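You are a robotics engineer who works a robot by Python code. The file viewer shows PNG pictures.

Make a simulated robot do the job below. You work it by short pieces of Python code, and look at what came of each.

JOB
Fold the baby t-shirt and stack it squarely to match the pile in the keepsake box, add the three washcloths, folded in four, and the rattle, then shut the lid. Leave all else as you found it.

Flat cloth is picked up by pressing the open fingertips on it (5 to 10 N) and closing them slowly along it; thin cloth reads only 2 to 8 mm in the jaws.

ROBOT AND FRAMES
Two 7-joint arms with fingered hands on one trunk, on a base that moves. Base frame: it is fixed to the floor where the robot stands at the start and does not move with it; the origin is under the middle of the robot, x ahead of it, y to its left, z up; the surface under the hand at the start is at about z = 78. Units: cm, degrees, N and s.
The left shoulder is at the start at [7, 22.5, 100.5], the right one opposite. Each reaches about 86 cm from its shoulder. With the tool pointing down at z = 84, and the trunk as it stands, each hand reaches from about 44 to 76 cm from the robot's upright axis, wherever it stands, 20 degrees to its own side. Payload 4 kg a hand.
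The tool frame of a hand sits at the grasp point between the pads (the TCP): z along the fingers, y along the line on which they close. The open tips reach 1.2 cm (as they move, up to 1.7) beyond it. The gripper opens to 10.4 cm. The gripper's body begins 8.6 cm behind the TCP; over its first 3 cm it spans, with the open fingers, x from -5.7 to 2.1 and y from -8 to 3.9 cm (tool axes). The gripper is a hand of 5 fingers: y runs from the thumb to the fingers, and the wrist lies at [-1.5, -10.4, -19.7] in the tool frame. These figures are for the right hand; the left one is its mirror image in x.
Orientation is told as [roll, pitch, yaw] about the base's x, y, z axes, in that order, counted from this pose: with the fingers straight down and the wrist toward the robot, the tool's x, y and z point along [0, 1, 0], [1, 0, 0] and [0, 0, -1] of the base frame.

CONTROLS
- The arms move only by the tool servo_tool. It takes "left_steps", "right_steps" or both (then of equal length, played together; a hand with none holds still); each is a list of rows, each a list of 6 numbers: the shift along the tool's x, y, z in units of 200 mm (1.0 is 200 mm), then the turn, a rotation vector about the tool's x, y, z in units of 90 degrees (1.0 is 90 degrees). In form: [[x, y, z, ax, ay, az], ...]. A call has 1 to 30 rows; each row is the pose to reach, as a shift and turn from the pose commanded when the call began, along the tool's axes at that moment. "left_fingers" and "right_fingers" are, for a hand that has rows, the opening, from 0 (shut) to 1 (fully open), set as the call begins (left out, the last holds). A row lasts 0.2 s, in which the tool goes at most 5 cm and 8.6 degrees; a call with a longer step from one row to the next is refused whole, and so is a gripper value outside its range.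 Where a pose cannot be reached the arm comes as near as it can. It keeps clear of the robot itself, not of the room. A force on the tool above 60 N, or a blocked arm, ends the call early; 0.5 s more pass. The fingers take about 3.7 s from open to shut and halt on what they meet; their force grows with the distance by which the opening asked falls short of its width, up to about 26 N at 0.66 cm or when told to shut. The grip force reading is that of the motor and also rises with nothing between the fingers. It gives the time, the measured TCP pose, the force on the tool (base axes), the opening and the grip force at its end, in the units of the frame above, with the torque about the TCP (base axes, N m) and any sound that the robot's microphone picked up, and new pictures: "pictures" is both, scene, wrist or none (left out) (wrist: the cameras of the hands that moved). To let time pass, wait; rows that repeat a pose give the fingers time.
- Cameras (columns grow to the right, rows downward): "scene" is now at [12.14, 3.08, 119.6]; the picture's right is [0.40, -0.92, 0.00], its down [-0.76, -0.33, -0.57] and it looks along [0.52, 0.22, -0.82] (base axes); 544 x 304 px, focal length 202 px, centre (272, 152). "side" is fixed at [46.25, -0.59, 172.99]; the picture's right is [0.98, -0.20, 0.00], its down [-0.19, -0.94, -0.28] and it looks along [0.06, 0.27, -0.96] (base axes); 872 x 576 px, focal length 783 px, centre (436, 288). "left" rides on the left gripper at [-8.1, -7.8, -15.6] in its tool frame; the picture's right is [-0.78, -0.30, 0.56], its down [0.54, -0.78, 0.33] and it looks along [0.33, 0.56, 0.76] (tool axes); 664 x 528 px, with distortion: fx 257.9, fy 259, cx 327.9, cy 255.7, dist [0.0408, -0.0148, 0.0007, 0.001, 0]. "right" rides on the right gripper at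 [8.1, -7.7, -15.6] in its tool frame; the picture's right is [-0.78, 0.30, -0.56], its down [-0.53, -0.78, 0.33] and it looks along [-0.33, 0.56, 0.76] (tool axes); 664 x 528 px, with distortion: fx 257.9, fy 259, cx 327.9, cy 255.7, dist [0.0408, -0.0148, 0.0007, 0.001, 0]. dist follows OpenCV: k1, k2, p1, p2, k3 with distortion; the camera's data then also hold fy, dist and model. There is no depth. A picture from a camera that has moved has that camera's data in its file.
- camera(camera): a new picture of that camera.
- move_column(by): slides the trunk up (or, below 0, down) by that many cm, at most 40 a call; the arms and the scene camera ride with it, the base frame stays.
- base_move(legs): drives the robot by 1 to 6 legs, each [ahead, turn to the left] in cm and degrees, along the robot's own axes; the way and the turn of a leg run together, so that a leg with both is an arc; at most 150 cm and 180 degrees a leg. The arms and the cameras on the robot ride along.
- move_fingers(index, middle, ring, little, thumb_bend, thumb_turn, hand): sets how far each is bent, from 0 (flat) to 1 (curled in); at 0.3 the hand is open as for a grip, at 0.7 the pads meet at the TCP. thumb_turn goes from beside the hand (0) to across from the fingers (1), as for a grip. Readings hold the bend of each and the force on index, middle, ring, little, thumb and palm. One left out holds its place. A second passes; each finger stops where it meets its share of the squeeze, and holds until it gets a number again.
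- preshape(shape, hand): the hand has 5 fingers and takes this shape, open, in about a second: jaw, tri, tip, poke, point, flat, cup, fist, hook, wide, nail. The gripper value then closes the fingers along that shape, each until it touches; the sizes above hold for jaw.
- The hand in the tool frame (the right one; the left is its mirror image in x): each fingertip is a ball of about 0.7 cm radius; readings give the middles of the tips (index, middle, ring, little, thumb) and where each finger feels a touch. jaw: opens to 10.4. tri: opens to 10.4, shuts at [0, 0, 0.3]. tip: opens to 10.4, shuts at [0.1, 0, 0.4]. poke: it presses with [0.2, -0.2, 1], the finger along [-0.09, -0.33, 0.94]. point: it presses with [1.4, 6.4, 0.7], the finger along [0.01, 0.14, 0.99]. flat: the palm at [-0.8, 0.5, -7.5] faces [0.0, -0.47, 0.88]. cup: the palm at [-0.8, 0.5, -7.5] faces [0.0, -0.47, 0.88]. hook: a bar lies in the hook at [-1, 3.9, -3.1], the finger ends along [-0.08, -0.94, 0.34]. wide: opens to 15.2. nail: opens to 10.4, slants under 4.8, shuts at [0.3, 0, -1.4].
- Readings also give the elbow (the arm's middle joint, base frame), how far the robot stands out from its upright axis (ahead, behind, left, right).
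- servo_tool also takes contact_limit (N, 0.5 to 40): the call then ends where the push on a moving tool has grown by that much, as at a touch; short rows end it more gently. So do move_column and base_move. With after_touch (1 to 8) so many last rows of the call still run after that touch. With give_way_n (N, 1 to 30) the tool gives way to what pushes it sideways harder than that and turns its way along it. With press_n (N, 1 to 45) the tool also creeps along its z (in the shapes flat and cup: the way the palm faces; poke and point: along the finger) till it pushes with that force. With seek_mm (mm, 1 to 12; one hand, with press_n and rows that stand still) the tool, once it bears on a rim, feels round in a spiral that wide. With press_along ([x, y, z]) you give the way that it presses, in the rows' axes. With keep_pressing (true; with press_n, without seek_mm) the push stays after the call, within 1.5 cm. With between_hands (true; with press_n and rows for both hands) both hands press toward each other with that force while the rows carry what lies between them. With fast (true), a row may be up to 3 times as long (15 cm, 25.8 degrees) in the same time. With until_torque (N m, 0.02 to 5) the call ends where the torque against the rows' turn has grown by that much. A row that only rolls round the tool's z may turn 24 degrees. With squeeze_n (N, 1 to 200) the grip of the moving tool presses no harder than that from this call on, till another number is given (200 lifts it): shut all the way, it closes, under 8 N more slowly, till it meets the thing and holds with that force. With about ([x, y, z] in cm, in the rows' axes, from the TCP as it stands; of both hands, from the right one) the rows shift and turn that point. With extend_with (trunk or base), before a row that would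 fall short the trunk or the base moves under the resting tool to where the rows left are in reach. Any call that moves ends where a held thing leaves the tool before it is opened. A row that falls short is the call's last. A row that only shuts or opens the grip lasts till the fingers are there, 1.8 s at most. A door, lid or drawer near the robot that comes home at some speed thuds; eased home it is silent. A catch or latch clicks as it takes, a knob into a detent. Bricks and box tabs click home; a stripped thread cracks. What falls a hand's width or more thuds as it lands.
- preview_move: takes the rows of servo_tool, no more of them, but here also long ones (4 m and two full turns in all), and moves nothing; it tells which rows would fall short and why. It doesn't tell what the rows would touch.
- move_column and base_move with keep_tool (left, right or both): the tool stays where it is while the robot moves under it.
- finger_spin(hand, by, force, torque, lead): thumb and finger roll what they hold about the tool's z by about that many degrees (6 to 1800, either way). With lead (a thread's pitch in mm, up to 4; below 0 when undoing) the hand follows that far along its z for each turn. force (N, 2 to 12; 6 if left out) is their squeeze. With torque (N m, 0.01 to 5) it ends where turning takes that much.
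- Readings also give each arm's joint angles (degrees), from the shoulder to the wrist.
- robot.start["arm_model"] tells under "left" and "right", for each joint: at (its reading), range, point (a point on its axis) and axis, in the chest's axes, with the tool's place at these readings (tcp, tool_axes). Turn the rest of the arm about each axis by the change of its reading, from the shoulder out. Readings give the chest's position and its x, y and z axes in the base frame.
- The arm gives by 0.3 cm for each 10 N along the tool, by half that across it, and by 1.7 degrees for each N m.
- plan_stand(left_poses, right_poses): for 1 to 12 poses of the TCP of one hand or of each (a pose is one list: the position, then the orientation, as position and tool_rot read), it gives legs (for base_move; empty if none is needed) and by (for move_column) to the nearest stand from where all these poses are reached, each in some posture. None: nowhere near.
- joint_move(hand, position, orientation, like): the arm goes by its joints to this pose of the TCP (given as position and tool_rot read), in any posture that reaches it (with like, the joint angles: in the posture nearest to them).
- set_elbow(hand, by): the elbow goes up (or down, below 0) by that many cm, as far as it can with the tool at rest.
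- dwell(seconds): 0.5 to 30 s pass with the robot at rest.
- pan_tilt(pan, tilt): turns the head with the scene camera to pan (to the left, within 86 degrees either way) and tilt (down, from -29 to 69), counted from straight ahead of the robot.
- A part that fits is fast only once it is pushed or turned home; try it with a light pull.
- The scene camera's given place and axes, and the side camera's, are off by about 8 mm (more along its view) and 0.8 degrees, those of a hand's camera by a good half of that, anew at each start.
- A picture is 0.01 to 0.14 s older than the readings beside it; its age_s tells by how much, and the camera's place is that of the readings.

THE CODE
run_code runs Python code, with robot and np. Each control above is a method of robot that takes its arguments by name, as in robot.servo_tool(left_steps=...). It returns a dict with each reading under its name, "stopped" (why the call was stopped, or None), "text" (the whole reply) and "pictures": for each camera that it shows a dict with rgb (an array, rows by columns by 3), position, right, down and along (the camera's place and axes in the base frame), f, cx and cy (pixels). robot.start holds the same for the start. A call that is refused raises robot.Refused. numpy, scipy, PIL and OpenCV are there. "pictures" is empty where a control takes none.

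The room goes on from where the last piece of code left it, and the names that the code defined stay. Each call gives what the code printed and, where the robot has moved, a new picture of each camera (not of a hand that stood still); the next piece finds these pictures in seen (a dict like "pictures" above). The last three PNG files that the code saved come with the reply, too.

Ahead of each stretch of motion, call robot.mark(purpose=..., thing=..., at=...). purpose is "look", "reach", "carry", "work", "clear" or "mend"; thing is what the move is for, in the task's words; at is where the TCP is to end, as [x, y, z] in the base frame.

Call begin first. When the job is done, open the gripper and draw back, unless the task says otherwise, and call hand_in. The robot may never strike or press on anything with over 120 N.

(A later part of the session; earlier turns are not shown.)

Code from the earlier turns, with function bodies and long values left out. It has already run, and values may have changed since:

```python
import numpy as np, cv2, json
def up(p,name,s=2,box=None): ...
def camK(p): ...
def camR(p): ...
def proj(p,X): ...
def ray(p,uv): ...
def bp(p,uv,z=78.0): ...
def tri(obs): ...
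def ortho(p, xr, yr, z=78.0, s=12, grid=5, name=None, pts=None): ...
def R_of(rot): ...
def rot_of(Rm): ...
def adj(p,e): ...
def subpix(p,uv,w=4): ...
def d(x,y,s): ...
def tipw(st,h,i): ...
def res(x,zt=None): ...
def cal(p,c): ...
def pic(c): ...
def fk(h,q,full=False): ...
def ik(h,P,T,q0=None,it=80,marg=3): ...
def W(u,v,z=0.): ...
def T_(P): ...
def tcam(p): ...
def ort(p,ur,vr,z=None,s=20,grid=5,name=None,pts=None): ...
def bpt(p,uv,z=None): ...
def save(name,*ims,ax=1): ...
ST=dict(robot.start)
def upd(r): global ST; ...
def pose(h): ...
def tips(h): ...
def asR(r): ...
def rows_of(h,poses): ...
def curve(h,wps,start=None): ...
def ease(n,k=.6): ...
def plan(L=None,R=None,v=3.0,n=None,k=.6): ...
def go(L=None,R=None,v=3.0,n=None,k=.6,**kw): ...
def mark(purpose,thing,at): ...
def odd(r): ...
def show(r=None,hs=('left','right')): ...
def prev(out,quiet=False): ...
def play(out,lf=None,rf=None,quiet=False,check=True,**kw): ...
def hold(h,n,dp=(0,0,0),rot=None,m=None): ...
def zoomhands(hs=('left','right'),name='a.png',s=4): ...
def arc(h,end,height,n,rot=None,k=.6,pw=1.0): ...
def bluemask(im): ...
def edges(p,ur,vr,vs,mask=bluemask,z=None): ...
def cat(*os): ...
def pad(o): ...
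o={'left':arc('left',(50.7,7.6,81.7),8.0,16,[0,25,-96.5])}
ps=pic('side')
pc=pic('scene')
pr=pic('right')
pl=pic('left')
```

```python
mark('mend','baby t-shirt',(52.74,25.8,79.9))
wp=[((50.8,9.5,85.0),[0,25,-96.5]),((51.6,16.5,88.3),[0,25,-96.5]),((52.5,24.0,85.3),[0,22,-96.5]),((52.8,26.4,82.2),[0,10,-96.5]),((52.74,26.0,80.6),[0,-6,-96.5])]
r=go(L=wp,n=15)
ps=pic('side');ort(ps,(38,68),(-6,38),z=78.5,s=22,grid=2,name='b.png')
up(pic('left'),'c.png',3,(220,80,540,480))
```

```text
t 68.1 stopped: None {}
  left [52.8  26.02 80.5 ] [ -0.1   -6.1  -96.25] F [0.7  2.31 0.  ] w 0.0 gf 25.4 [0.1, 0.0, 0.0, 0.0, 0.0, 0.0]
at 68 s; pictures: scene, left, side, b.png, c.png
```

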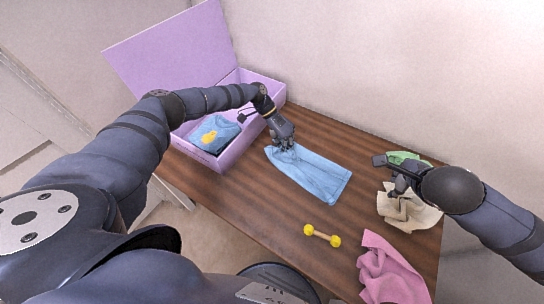

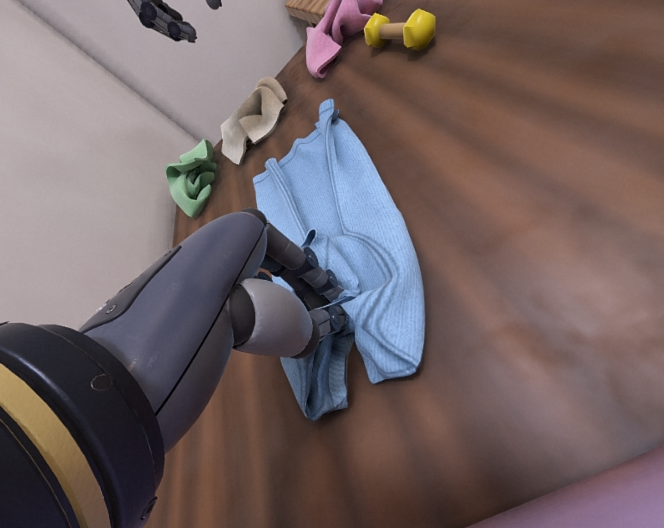

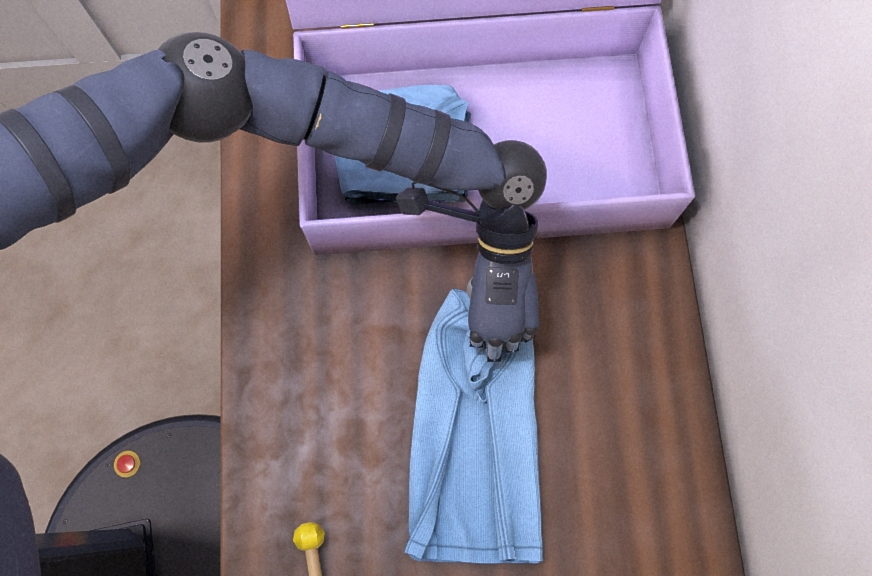

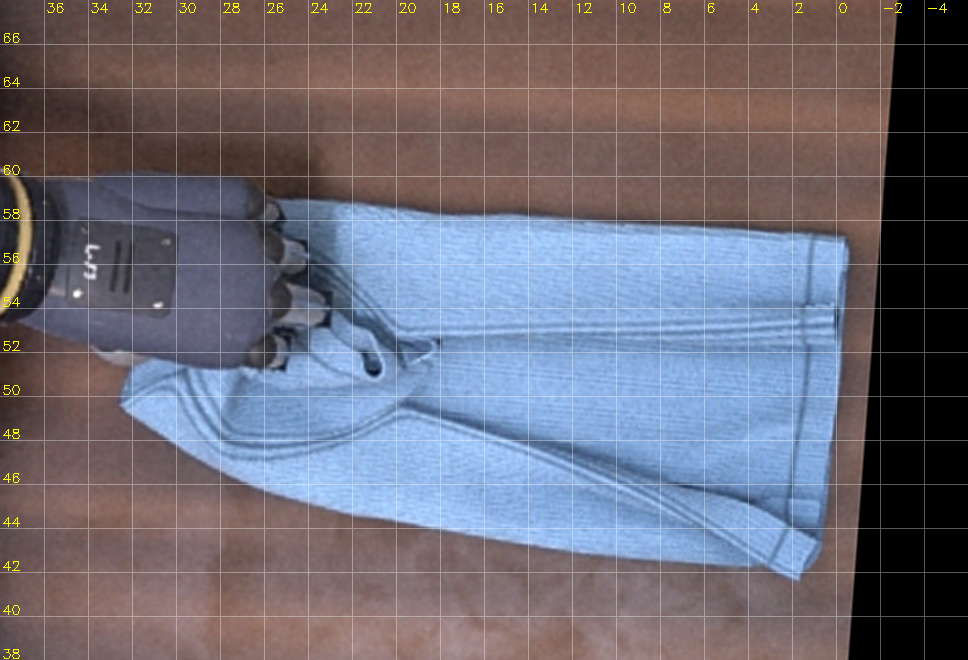

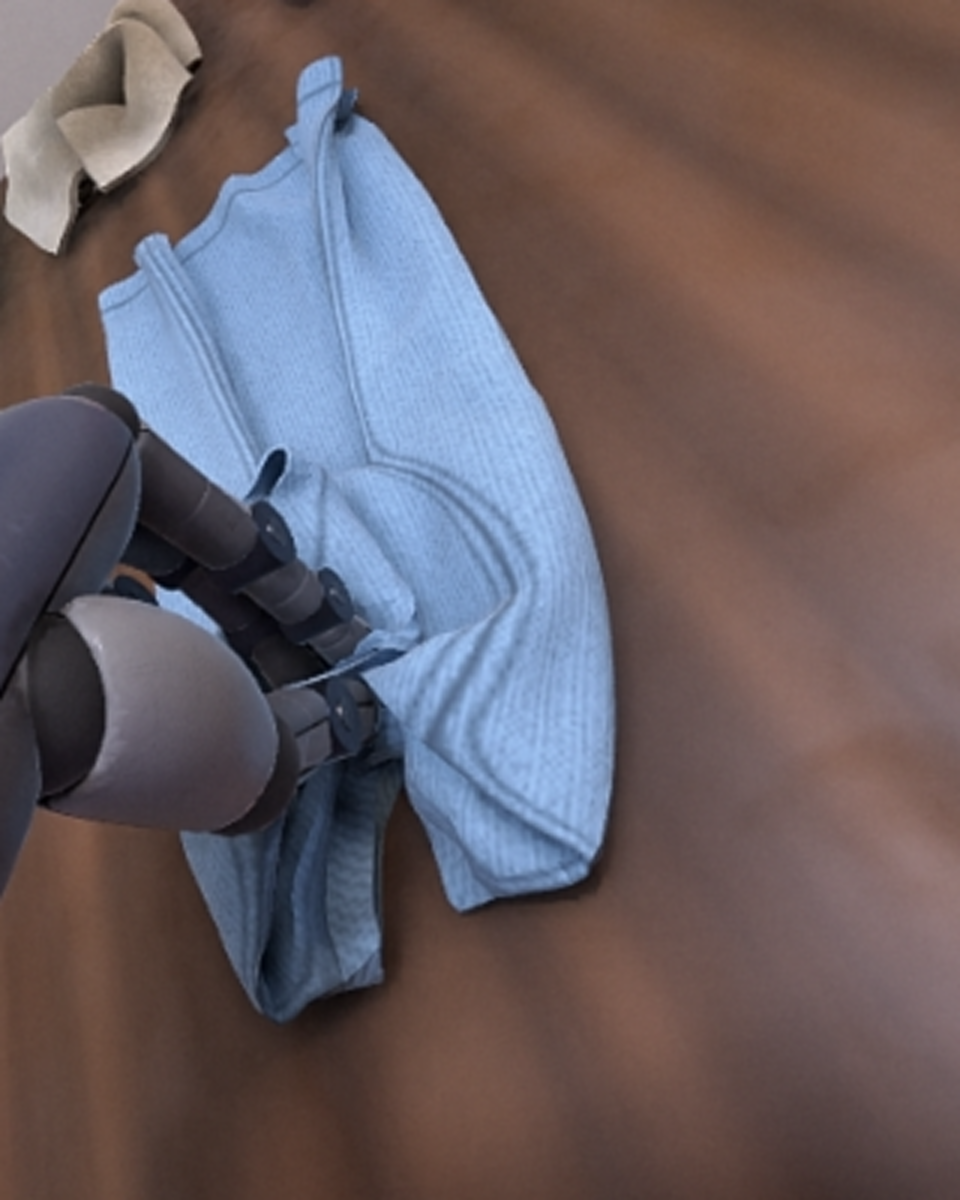

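```python
show()
mark('mend','baby t-shirt',(52.95,27.8,79.5))
r=go(L=[((52.76,25.9,79.25),[0,-16,-96.5])],n=3)
print(tips('left')[[0,1,4]])
r=play({'left':hold('left',7,(.2,1.8,0.12),rot=[0,-9.5,-96.5],m=6)},lf=.36,check=False)
print(tips('left')[[0,1,4]])
up(pic('left'),'c.png',3,(220,80,540,480))
```

```text
  left [52.8  26.02 80.5 ] [ -0.1   -6.1  -96.25] F [0.7  2.31 0.  ] w 0.0 gf 25.4 [0.1, 0.0, 0.0, 0.0, 0.0, 0.0]
  right [ 47.93 -10.01  93.95] [-0.1   0.1  -0.25] F [-0.83  0.19 -0.8 ] w 3.01 gf 0.1 [0.0, 0.1, 0.0, 0.0, 0.0, 0.0]
t 69.2 stopped: None {}
  left [52.76 25.9  79.71] [  0.6  -16.2  -96.65] F [0.07 4.04 8.8 ] w 0.0 gf 25.7 [0.0, 0.0, 0.0, 0.1, 0.0, 0.0]
[[52.1  25.17 79.39]
 [53.7  24.96 79.43]
 [52.85 26.56 79.28]]
t 71.1 stopped: None {}
  left [52.94 27.65 79.49] [ -0.6   -9.3  -96.85] F [0.38 0.96 0.9 ] w 2.5 gf 5.2 [0.1, 0.0, 0.1, 0.0, 0.0, 0.0]
[[52.14 25.9  79.43]
 [53.74 25.5  79.61]
 [52.85 28.09 79.52]]
at 71 s; pictures: scene, left, side, c.png
```

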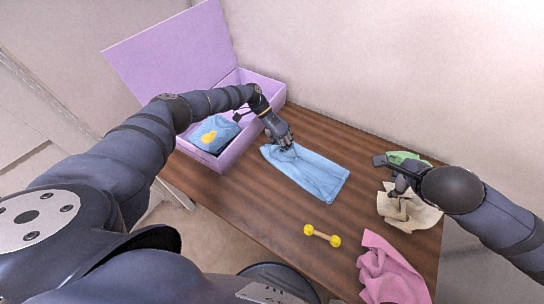

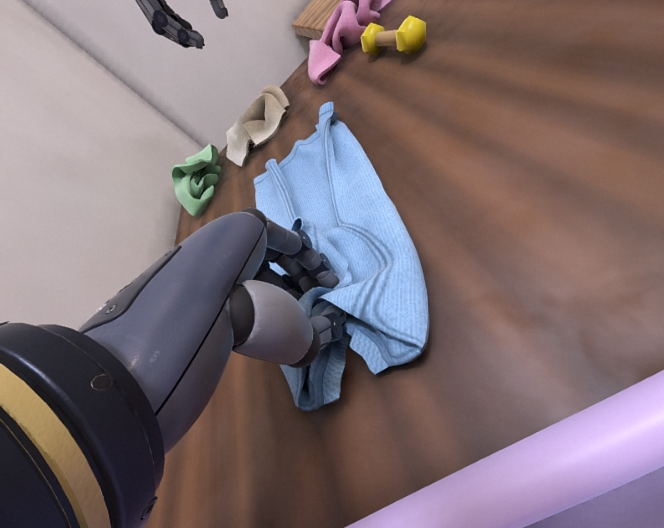

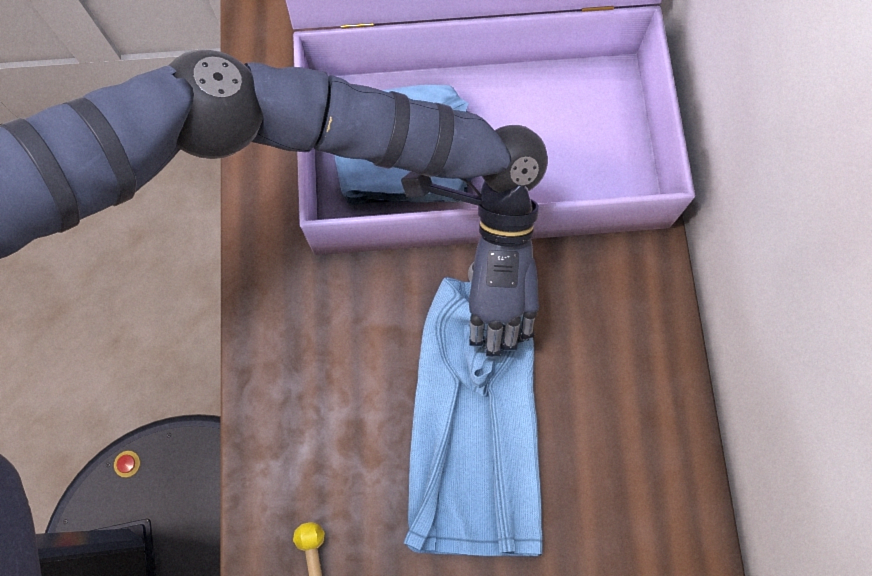

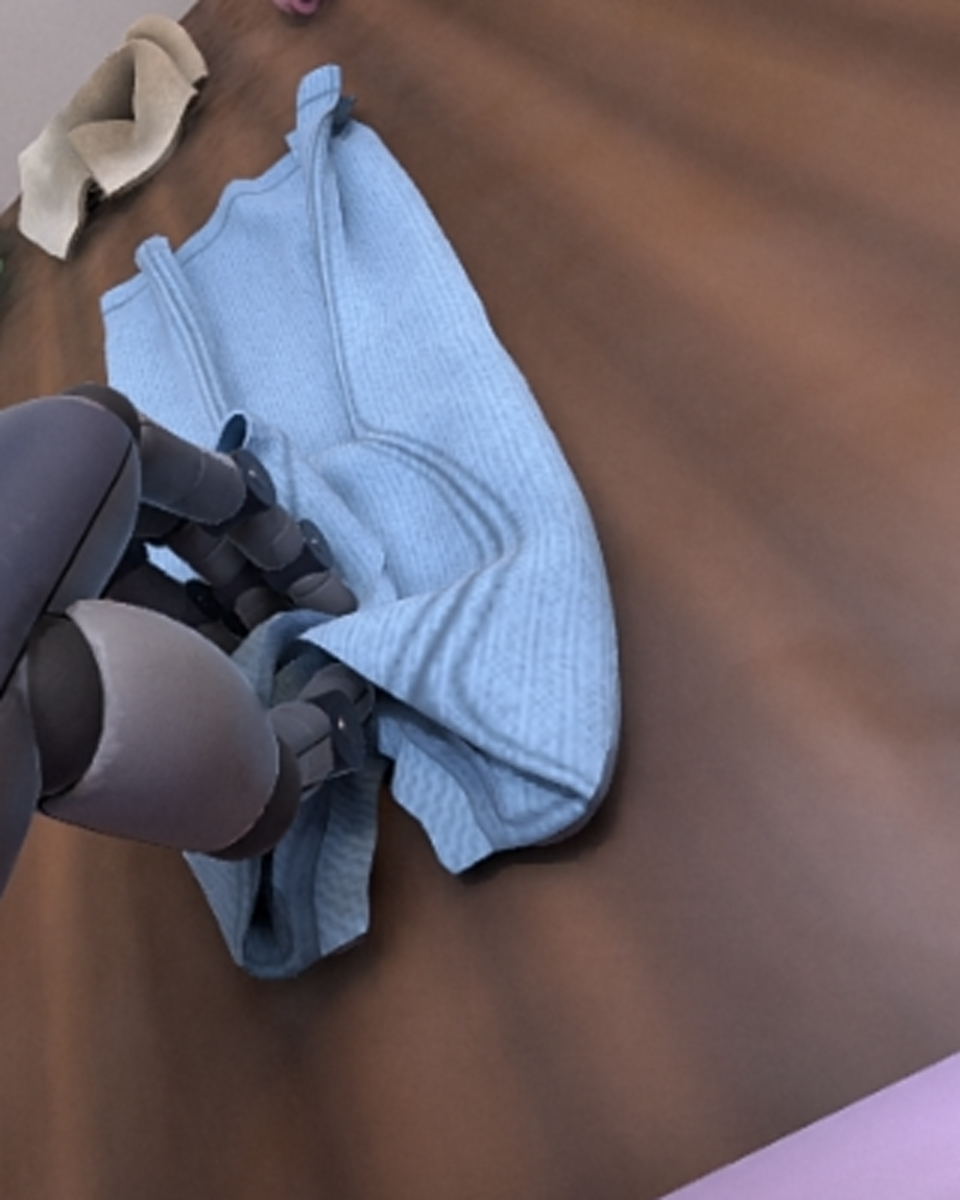

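```python
print(r['text'][:900]); zoomhands(('left',),s=5)
```

```text
t: 71.1
left_position: [56.11, 20.45, 79.49]
left_tool_rot: [-0.6, -9.3, -104.4]
left_wrist_force: [0.5, 0.9, 0.9]
left_wrist_torque: [-0.42, -0.07, 0.18]
left_grip_width: 2.5
left_finger_force: 5.2
left_shape: jaw
left_bend: [0.63, 0.61, 0.6, 0.6, 0.82, 1.0]
left_finger forces: [0.1, 0.0, 0.1, 0.0, 0.0, 0.0]
left_fingertips: [[-0.58, 1.79, 0.36], [1.06, 2.03, 0.2], [2.72, 1.99, 0.06], [4.35, 2.16, -1.19], [-0.14, -0.42, -0.1]]
left_joint angles: [64.6, 31.9, -88.9, 45.1, 131.8, -74.2, -107.3]
left_elbow: [33.3, 38.2, 110.0]
right_position: [46.18, -16.23, 93.97]
right_tool_rot: [-0.1, 0.1, -7.8]
right_wrist_force: [-0.2, 0.8, 0.7]
right_wrist_torque: [-0.14, 0.17, 0.03]
right_grip_width: 3.01
right_finger_force: 0.0
right_shape: jaw
right_bend: [0.58, 0.58, 0.58, 0.58, 0.59, 1.0]
right_finger forces: [0.0, 0.0, 0.0, 0.0, 0.1, 0.1]
right_fingertips: [[0.58, 2.25, 0.44], [-1.14, 2.19, 0.3
at 72 s; pictures: a.png
```

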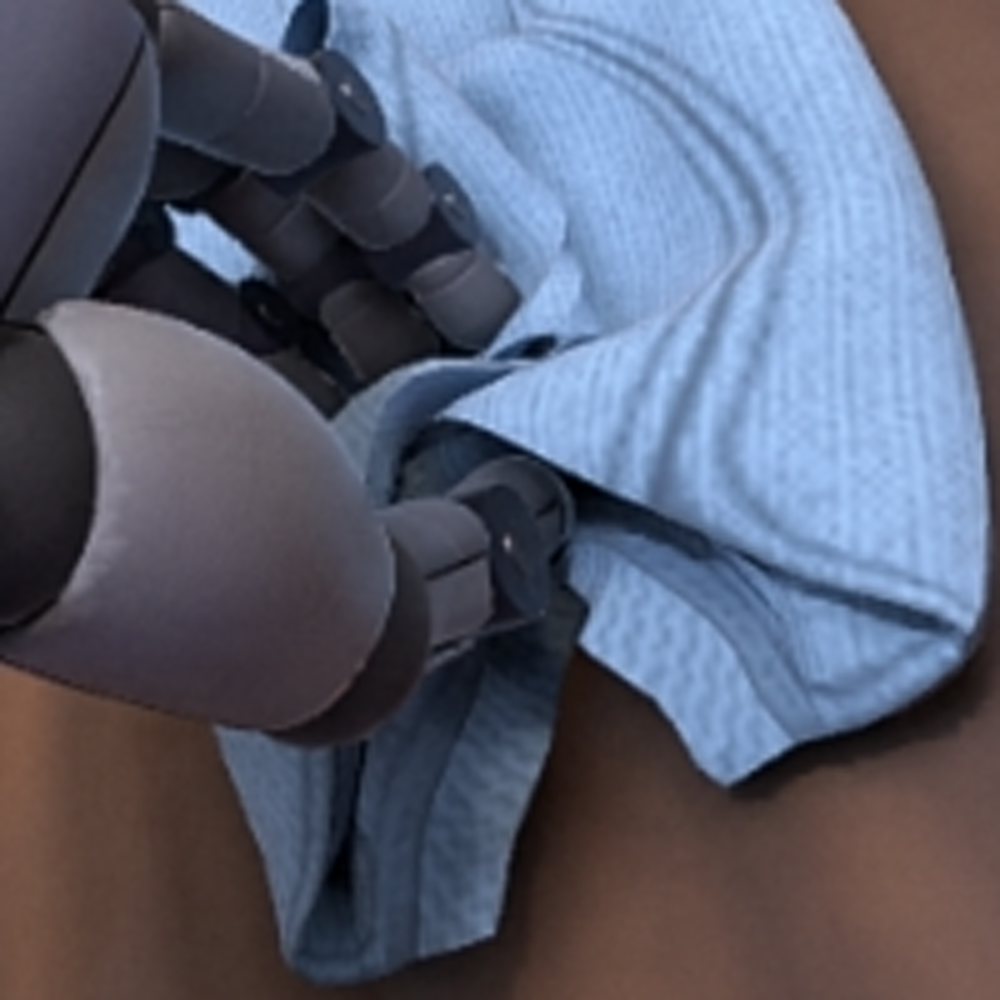

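```python
r=go(L=[((52.95,27.7,82.2),[0,-9,-96.5])],n=4)
print(ST['left_bend'],ST['left_fingertips'])
up(pic('left'),'c.png',3,(220,80,540,480))
```

```text
t 73.0 stopped: None {}
  left [52.99 27.71 82.09] [ -0.2   -9.   -96.45] F [ 1.09  2.46 -1.6 ] w 3.2 gf 0.0 [0.1, 0.1, 0.1, 0.1, 0.0, 0.0]
[0.56, 0.56, 0.56, 0.56, 0.58, 1.0] [[-0.53, 2.51, 0.43], [1.08, 2.51, 0.33], [2.73, 2.64, -0.02], [4.27, 2.69, -1.17], [0.02, -2.47, 0.33]]
at 73 s; pictures: scene, left, side, c.png
```

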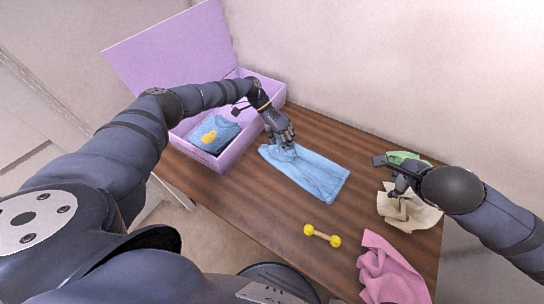

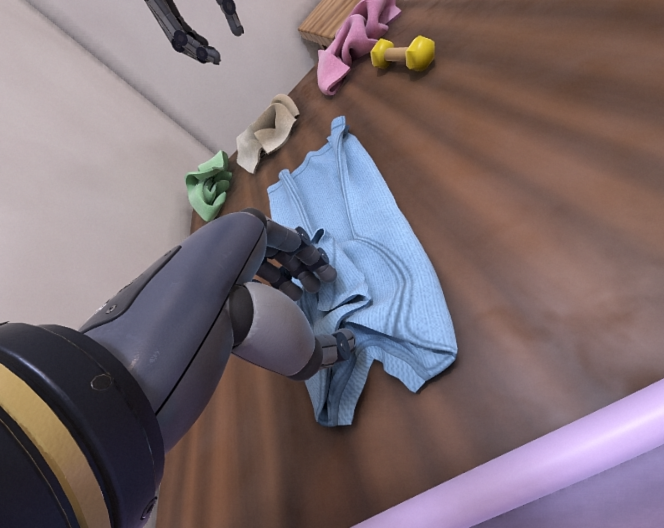

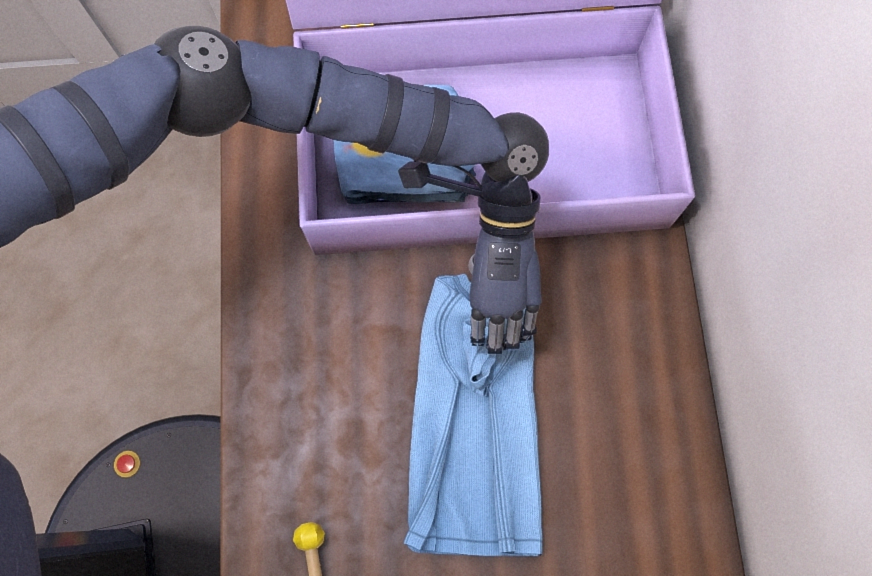

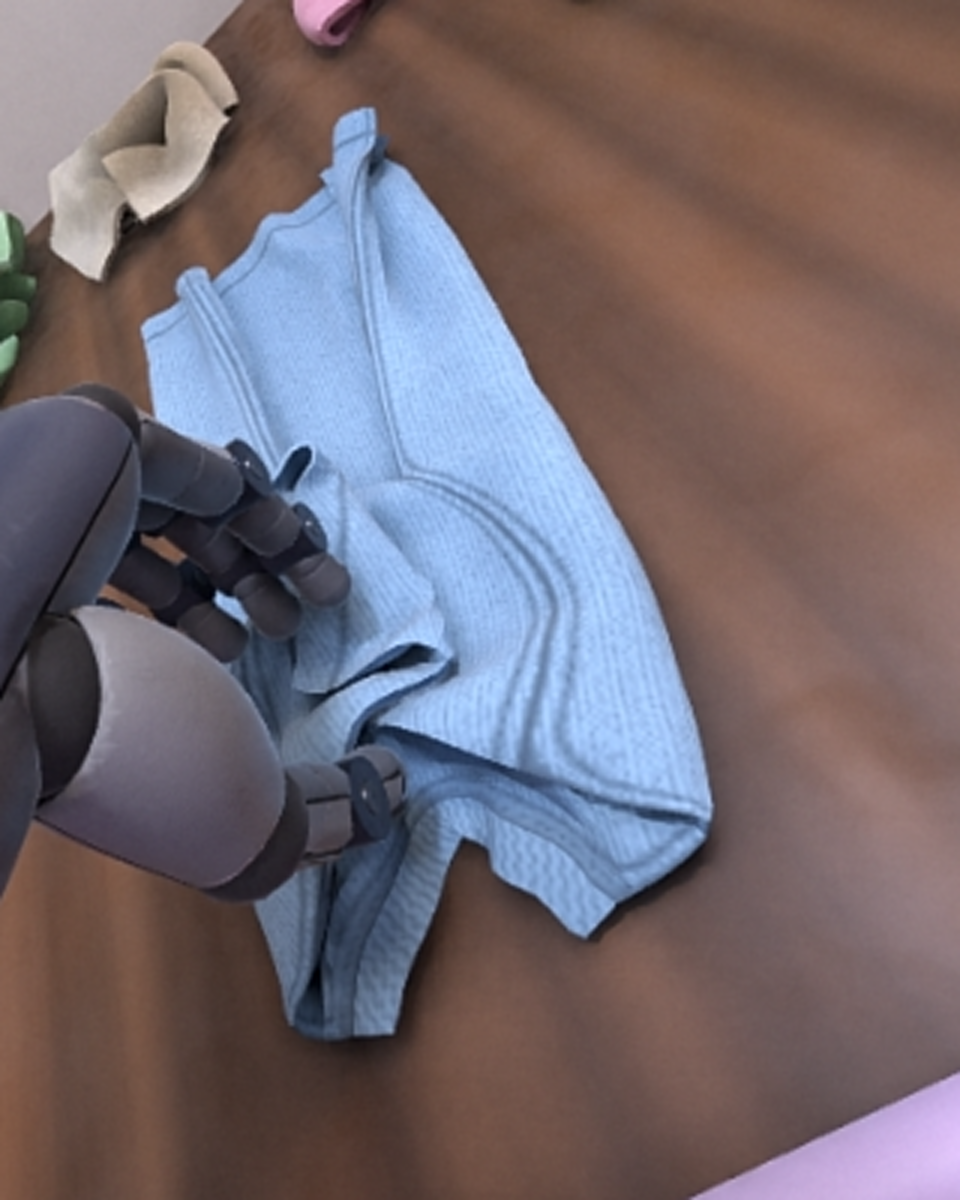

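```python
pl=pic('left'); print(tips('left')[[0,1,4]])
ort(pl,(42,64),(18,38),z=78.4,s=40,grid=2,name='a.png',pts=tips('left')[[0,1,4]])
```

```text
[[52.17 25.24 82.06]
 [53.78 25.08 82.15]
 [53.28 30.08 81.38]]
at 73 s; pictures: a.png
```

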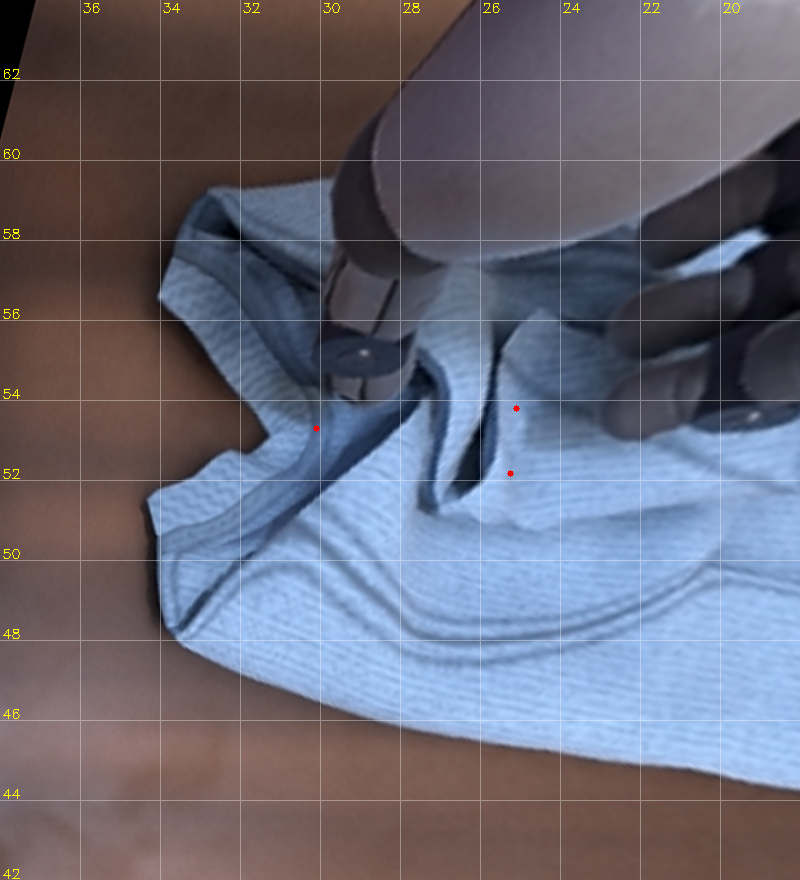

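```python
mark('mend','baby t-shirt',(53.05,29.0,80))
r=go(L=[((52.75,26.3,81.6),[0,-12,-96.5])],n=5,lf=.67)
off=tips('left')[4]-pose('left')[0]; print(off)
a=np.array([53.15,30.35,78.8])-off; b=np.array([53.45,33.1,78.8])-off
o=plan(L=[(a,[0,-12,-96.5])],n=3); o['left']+=[(a+(b-a)*f,R_of([0,-12,-96.5])) for f in ease(5)]
r=play(o); print(tips('left')[[0,1,4]])
pl=pic('left')
ort(pl,(42,64),(18,38),z=78.4,s=40,grid=2,name='a.png',pts=tips('left')[[0,1,4]])
```

```text
t 74.5 stopped: None {}
  left [52.75 26.34 81.64] [  0.4  -11.9  -96.45] F [ 0.09  0.82 -0.5 ] w 7.17 gf 0.0 [0.0, 0.0, 0.0, 0.0, 0.0, 0.1]
[ 0.51  4.07 -1.17]
t 76.5 stopped: None {}
  left [52.9  29.01 79.99] [  0.   -12.2  -96.35] F [ 0.15 -0.38  1.5 ] w 4.59 gf 0.9 [0.0, 0.0, 0.1, 0.1, 0.1, 0.0]
[[51.92 25.97 80.23]
 [53.61 25.82 80.23]
 [53.32 32.02 79.01]]
at 76 s; pictures: scene, left, side, a.png
```

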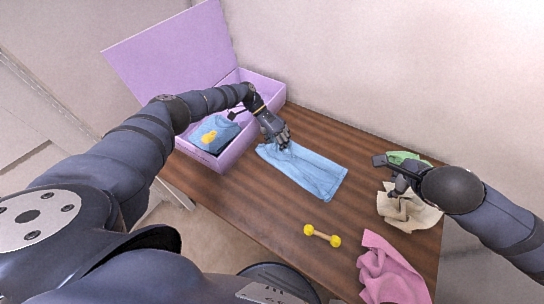

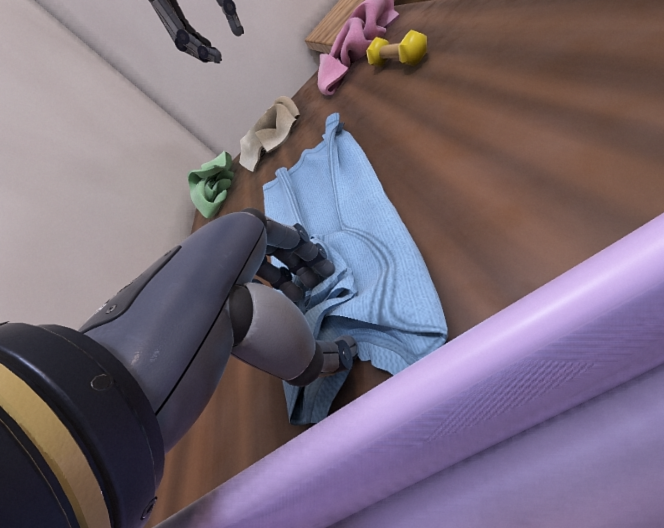

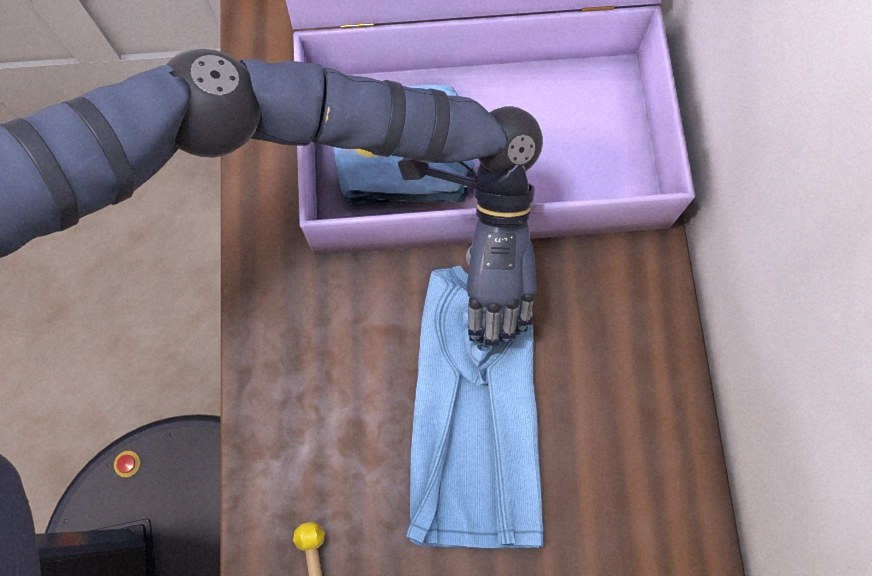

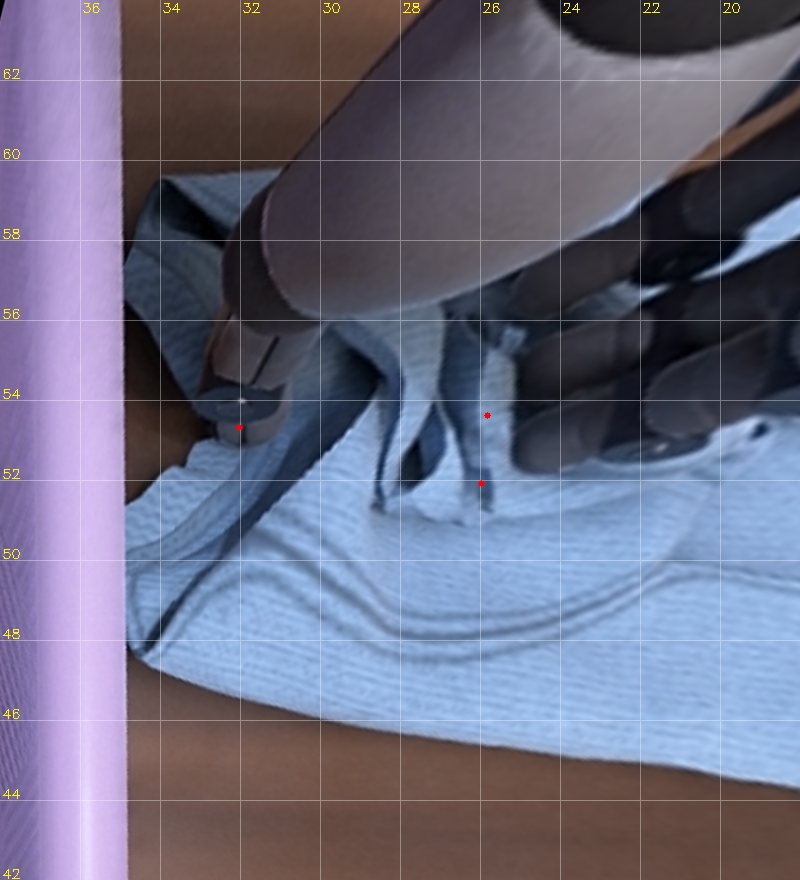

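```python
r=play({'left':hold('left',2,(0,0,-0.25))},check=False)
r=upd(robot.move_fingers(index=.3,middle=.3,ring=.3,little=.3,hand='left')); show(r,('left',))
print(tips('left')[[0,1,4]],ST['left_bend'])
pl=pic('left')
ort(pl,(42,64),(18,38),z=78.4,s=40,grid=2,name='a.png',pts=tips('left')[[0,1,4]])
```

```text
t 77.4 stopped: None {}
  left [52.94 29.04 79.9 ] [  0.   -12.1  -96.35] F [-0.45  1.86  4.9 ] w 4.27 gf 0.1 [0.1, 0.1, 0.0, 0.0, 0.1, 0.1]
t 78.7 stopped: None {}
  left [52.96 29.07 79.89] [  0.   -12.   -96.35] F [-0.29  2.18  4.8 ] w 6.72 gf 0.1 [0.0, 0.0, 0.1, 0.0, 0.0, 0.0]
[[51.77 23.87 80.54]
 [53.45 23.19 80.73]
 [53.25 31.86 78.97]] [0.34, 0.3, 0.3, 0.36, 0.5, 1.0]
at 79 s; pictures: scene, left, side, a.png
```

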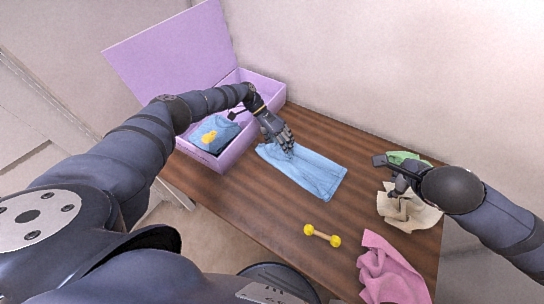

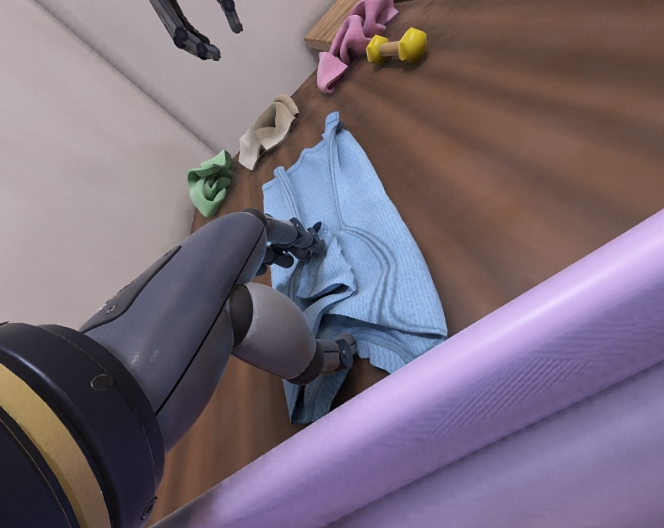

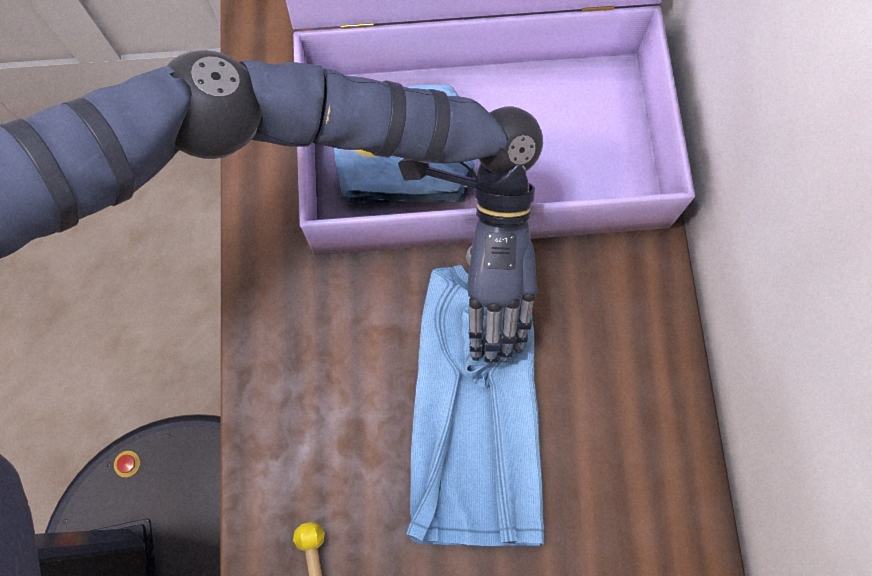

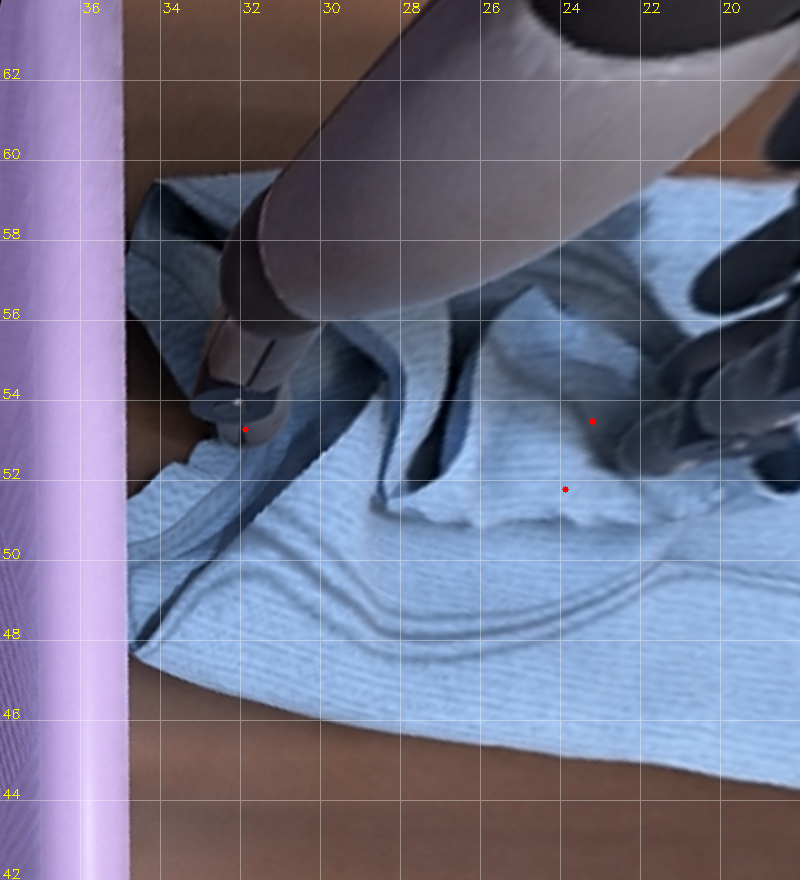

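```python
mark('mend','baby t-shirt',(49.7,3.5,79.3))
r=go(R=[((49.5,3,85),[0,0,70]),((50.0,6.5,80.0),[0,-1,84])],v=3.5,rf=0)
r=play({'right':hold('right',4)},press_n=5,check=False)
r=play({'right':hold('right',6,(-.3,-2.8,0))},check=False); show()
pl=pic('left')
save('a.png',ort(pl,(42,64),(18,38),z=78.4,s=36,grid=2),ort(pic('side'),(38,64),(-4,38),z=78.4,s=25,grid=2))
```

```text
t 82.7 stopped: None {}
  right [50.03  6.59 80.09] [ 0.   -1.   83.95] F [ 0.67 -0.52  0.  ] w 0.0 gf 25.8 [0.0, 0.0, 0.0, 0.1, 0.0, 0.0]
t 84.1 stopped: None {}
  right [50.02  6.61 79.23] [ 0.   -1.   83.85] F [0.69 0.09 1.7 ] w 0.0 gf 26.2 [0.1, 0.0, 0.0, 0.0, 0.0, 0.0]
t 85.6 stopped: None {}
  right [49.7   3.79 79.23] [ 0.   -1.1  83.85] F [0.97 0.33 2.  ] w 0.0 gf 26.1 [0.0, 0.0, 0.0, 0.0, 0.0, 0.0]
  left [52.93 29.02 79.84] [  0.   -12.1  -96.35] F [-0.26  0.47  2.6 ] w 7.16 gf 0.0 [0.1, 0.0, 0.0, 0.1, 0.0, 0.0]
  right [49.7   3.79 79.23] [ 0.   -1.1  83.85] F [0.97 0.33 2.  ] w 0.0 gf 26.1 [0.0, 0.0, 0.0, 0.0, 0.0, 0.0]
at 86 s; pictures: scene, right, side, a.png
```

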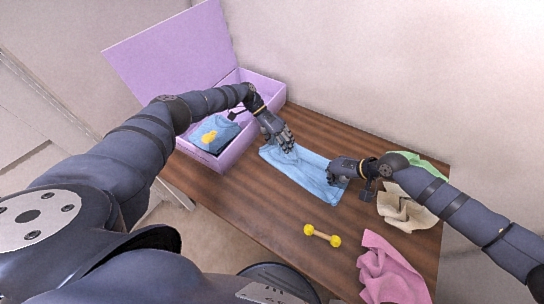

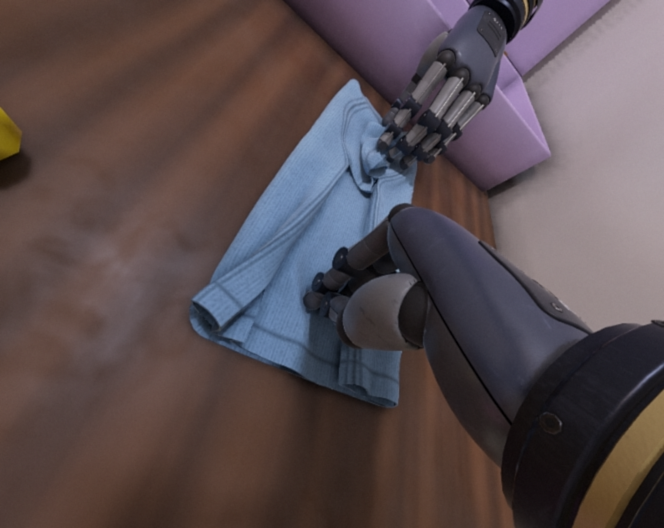

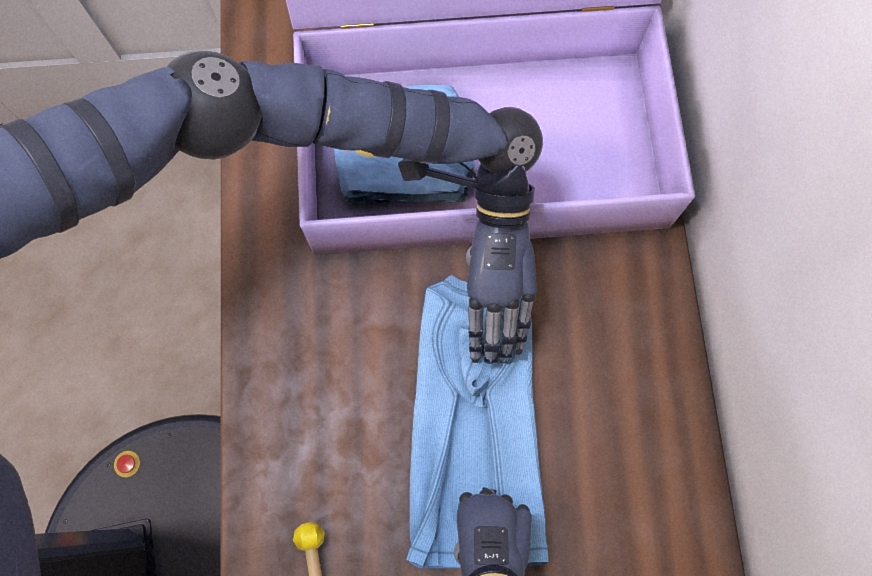

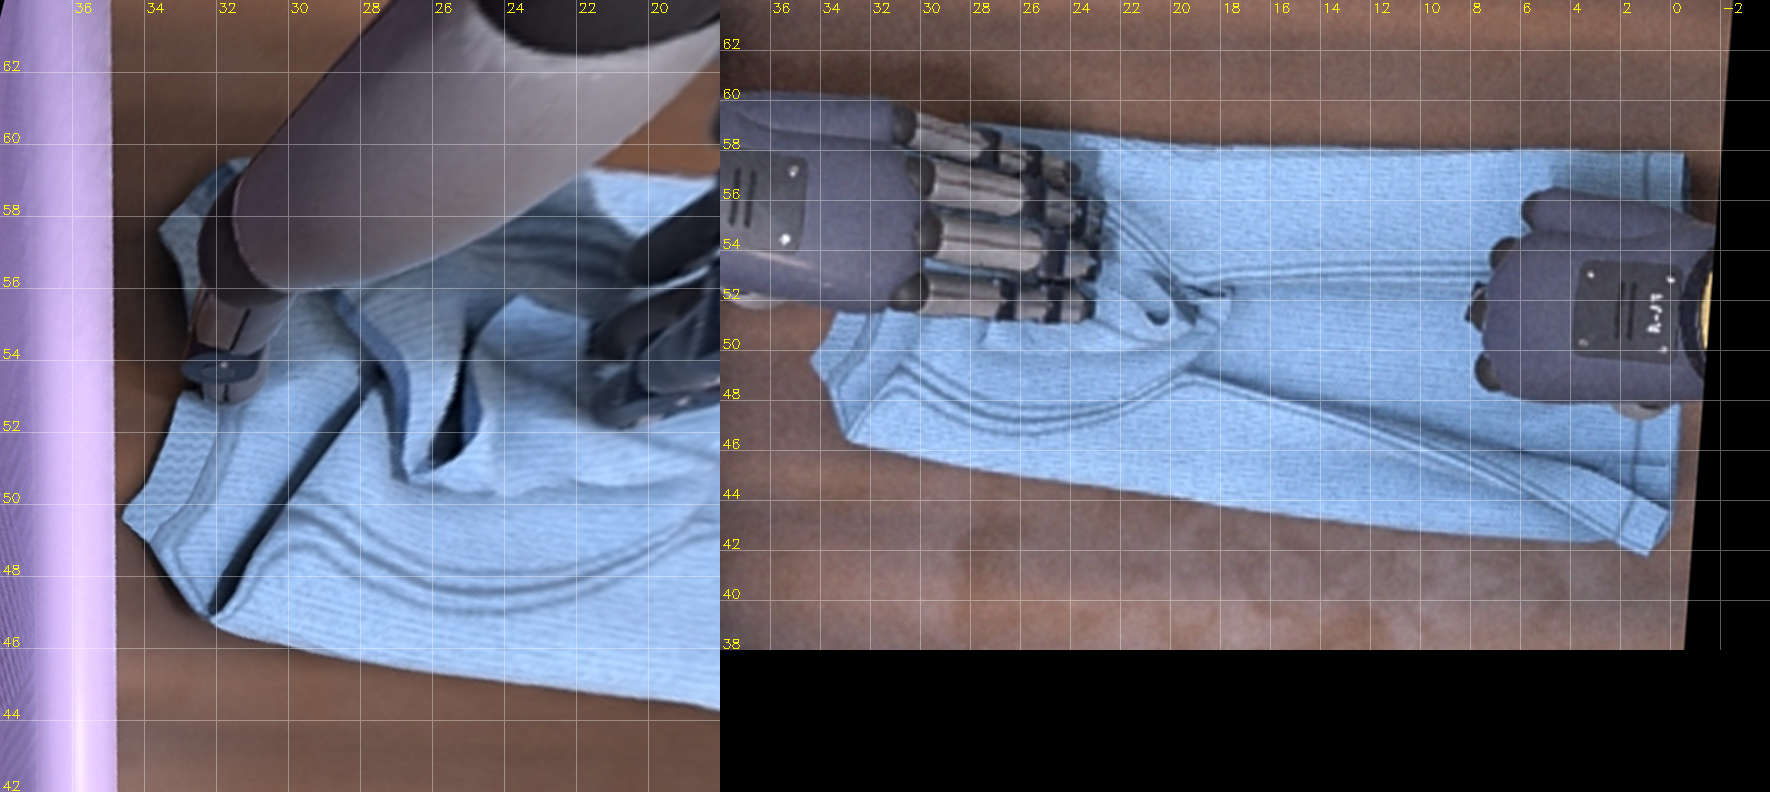

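```python
mark('reach','baby t-shirt',(55.3,2.0,79.4))
r=go(L=[((53,28.5,84),[0,-8,-96]),((55,8,86),[0,-3,-94]),((55.3,2.4,83),[0,-3,-93]),((55.3,2.0,80.4),[0,-3,-93])],
     R=[((49.5,3.7,82.5),[0,-1,84]),((44.2,2.9,83.2),[0,-2,85]),((43.7,2.8,80.6),[0,-2,85])],v=2.8,lf=.255,rf=.255)
print(tips('left')[[0,1,4]],tips('right')[[0,1,4]])
pl=pic('left');pr=pic('right')
save('a.png',ort(pl,(38,62),(-6,14),z=78.6,s=36,grid=2,pts=tips('left')[[0,1,4]]),ort(pr,(38,62),(-6,14),z=78.6,s=36,grid=2,pts=tips('right')[[0,1,4]]))
```

```text
t 89.4 stopped: None {}
  left [55.22  2.01 80.26] [ -0.1   -3.2  -93.25] F [ 1.1   1.56 -0.2 ] w 2.79 gf 0.1 [0.1, 0.0, 0.0, 0.0, 0.0, 0.1]
  right [43.75  2.76 80.54] [ 0.2  -1.9  85.35] F [ 0.75 -0.3  -0.8 ] w 2.64 gf 0.1 [0.0, 0.0, 0.0, 0.1, 0.0, 0.1]
[[54.44  0.03 80.  ]
 [56.23 -0.08 79.91]
 [55.33  4.03 79.78]] [[43.3   4.82 80.22]
 [45.07  4.7  80.19]
 [43.65  0.71 80.15]]
at 89 s; pictures: scene, right, left, side, a.png
```

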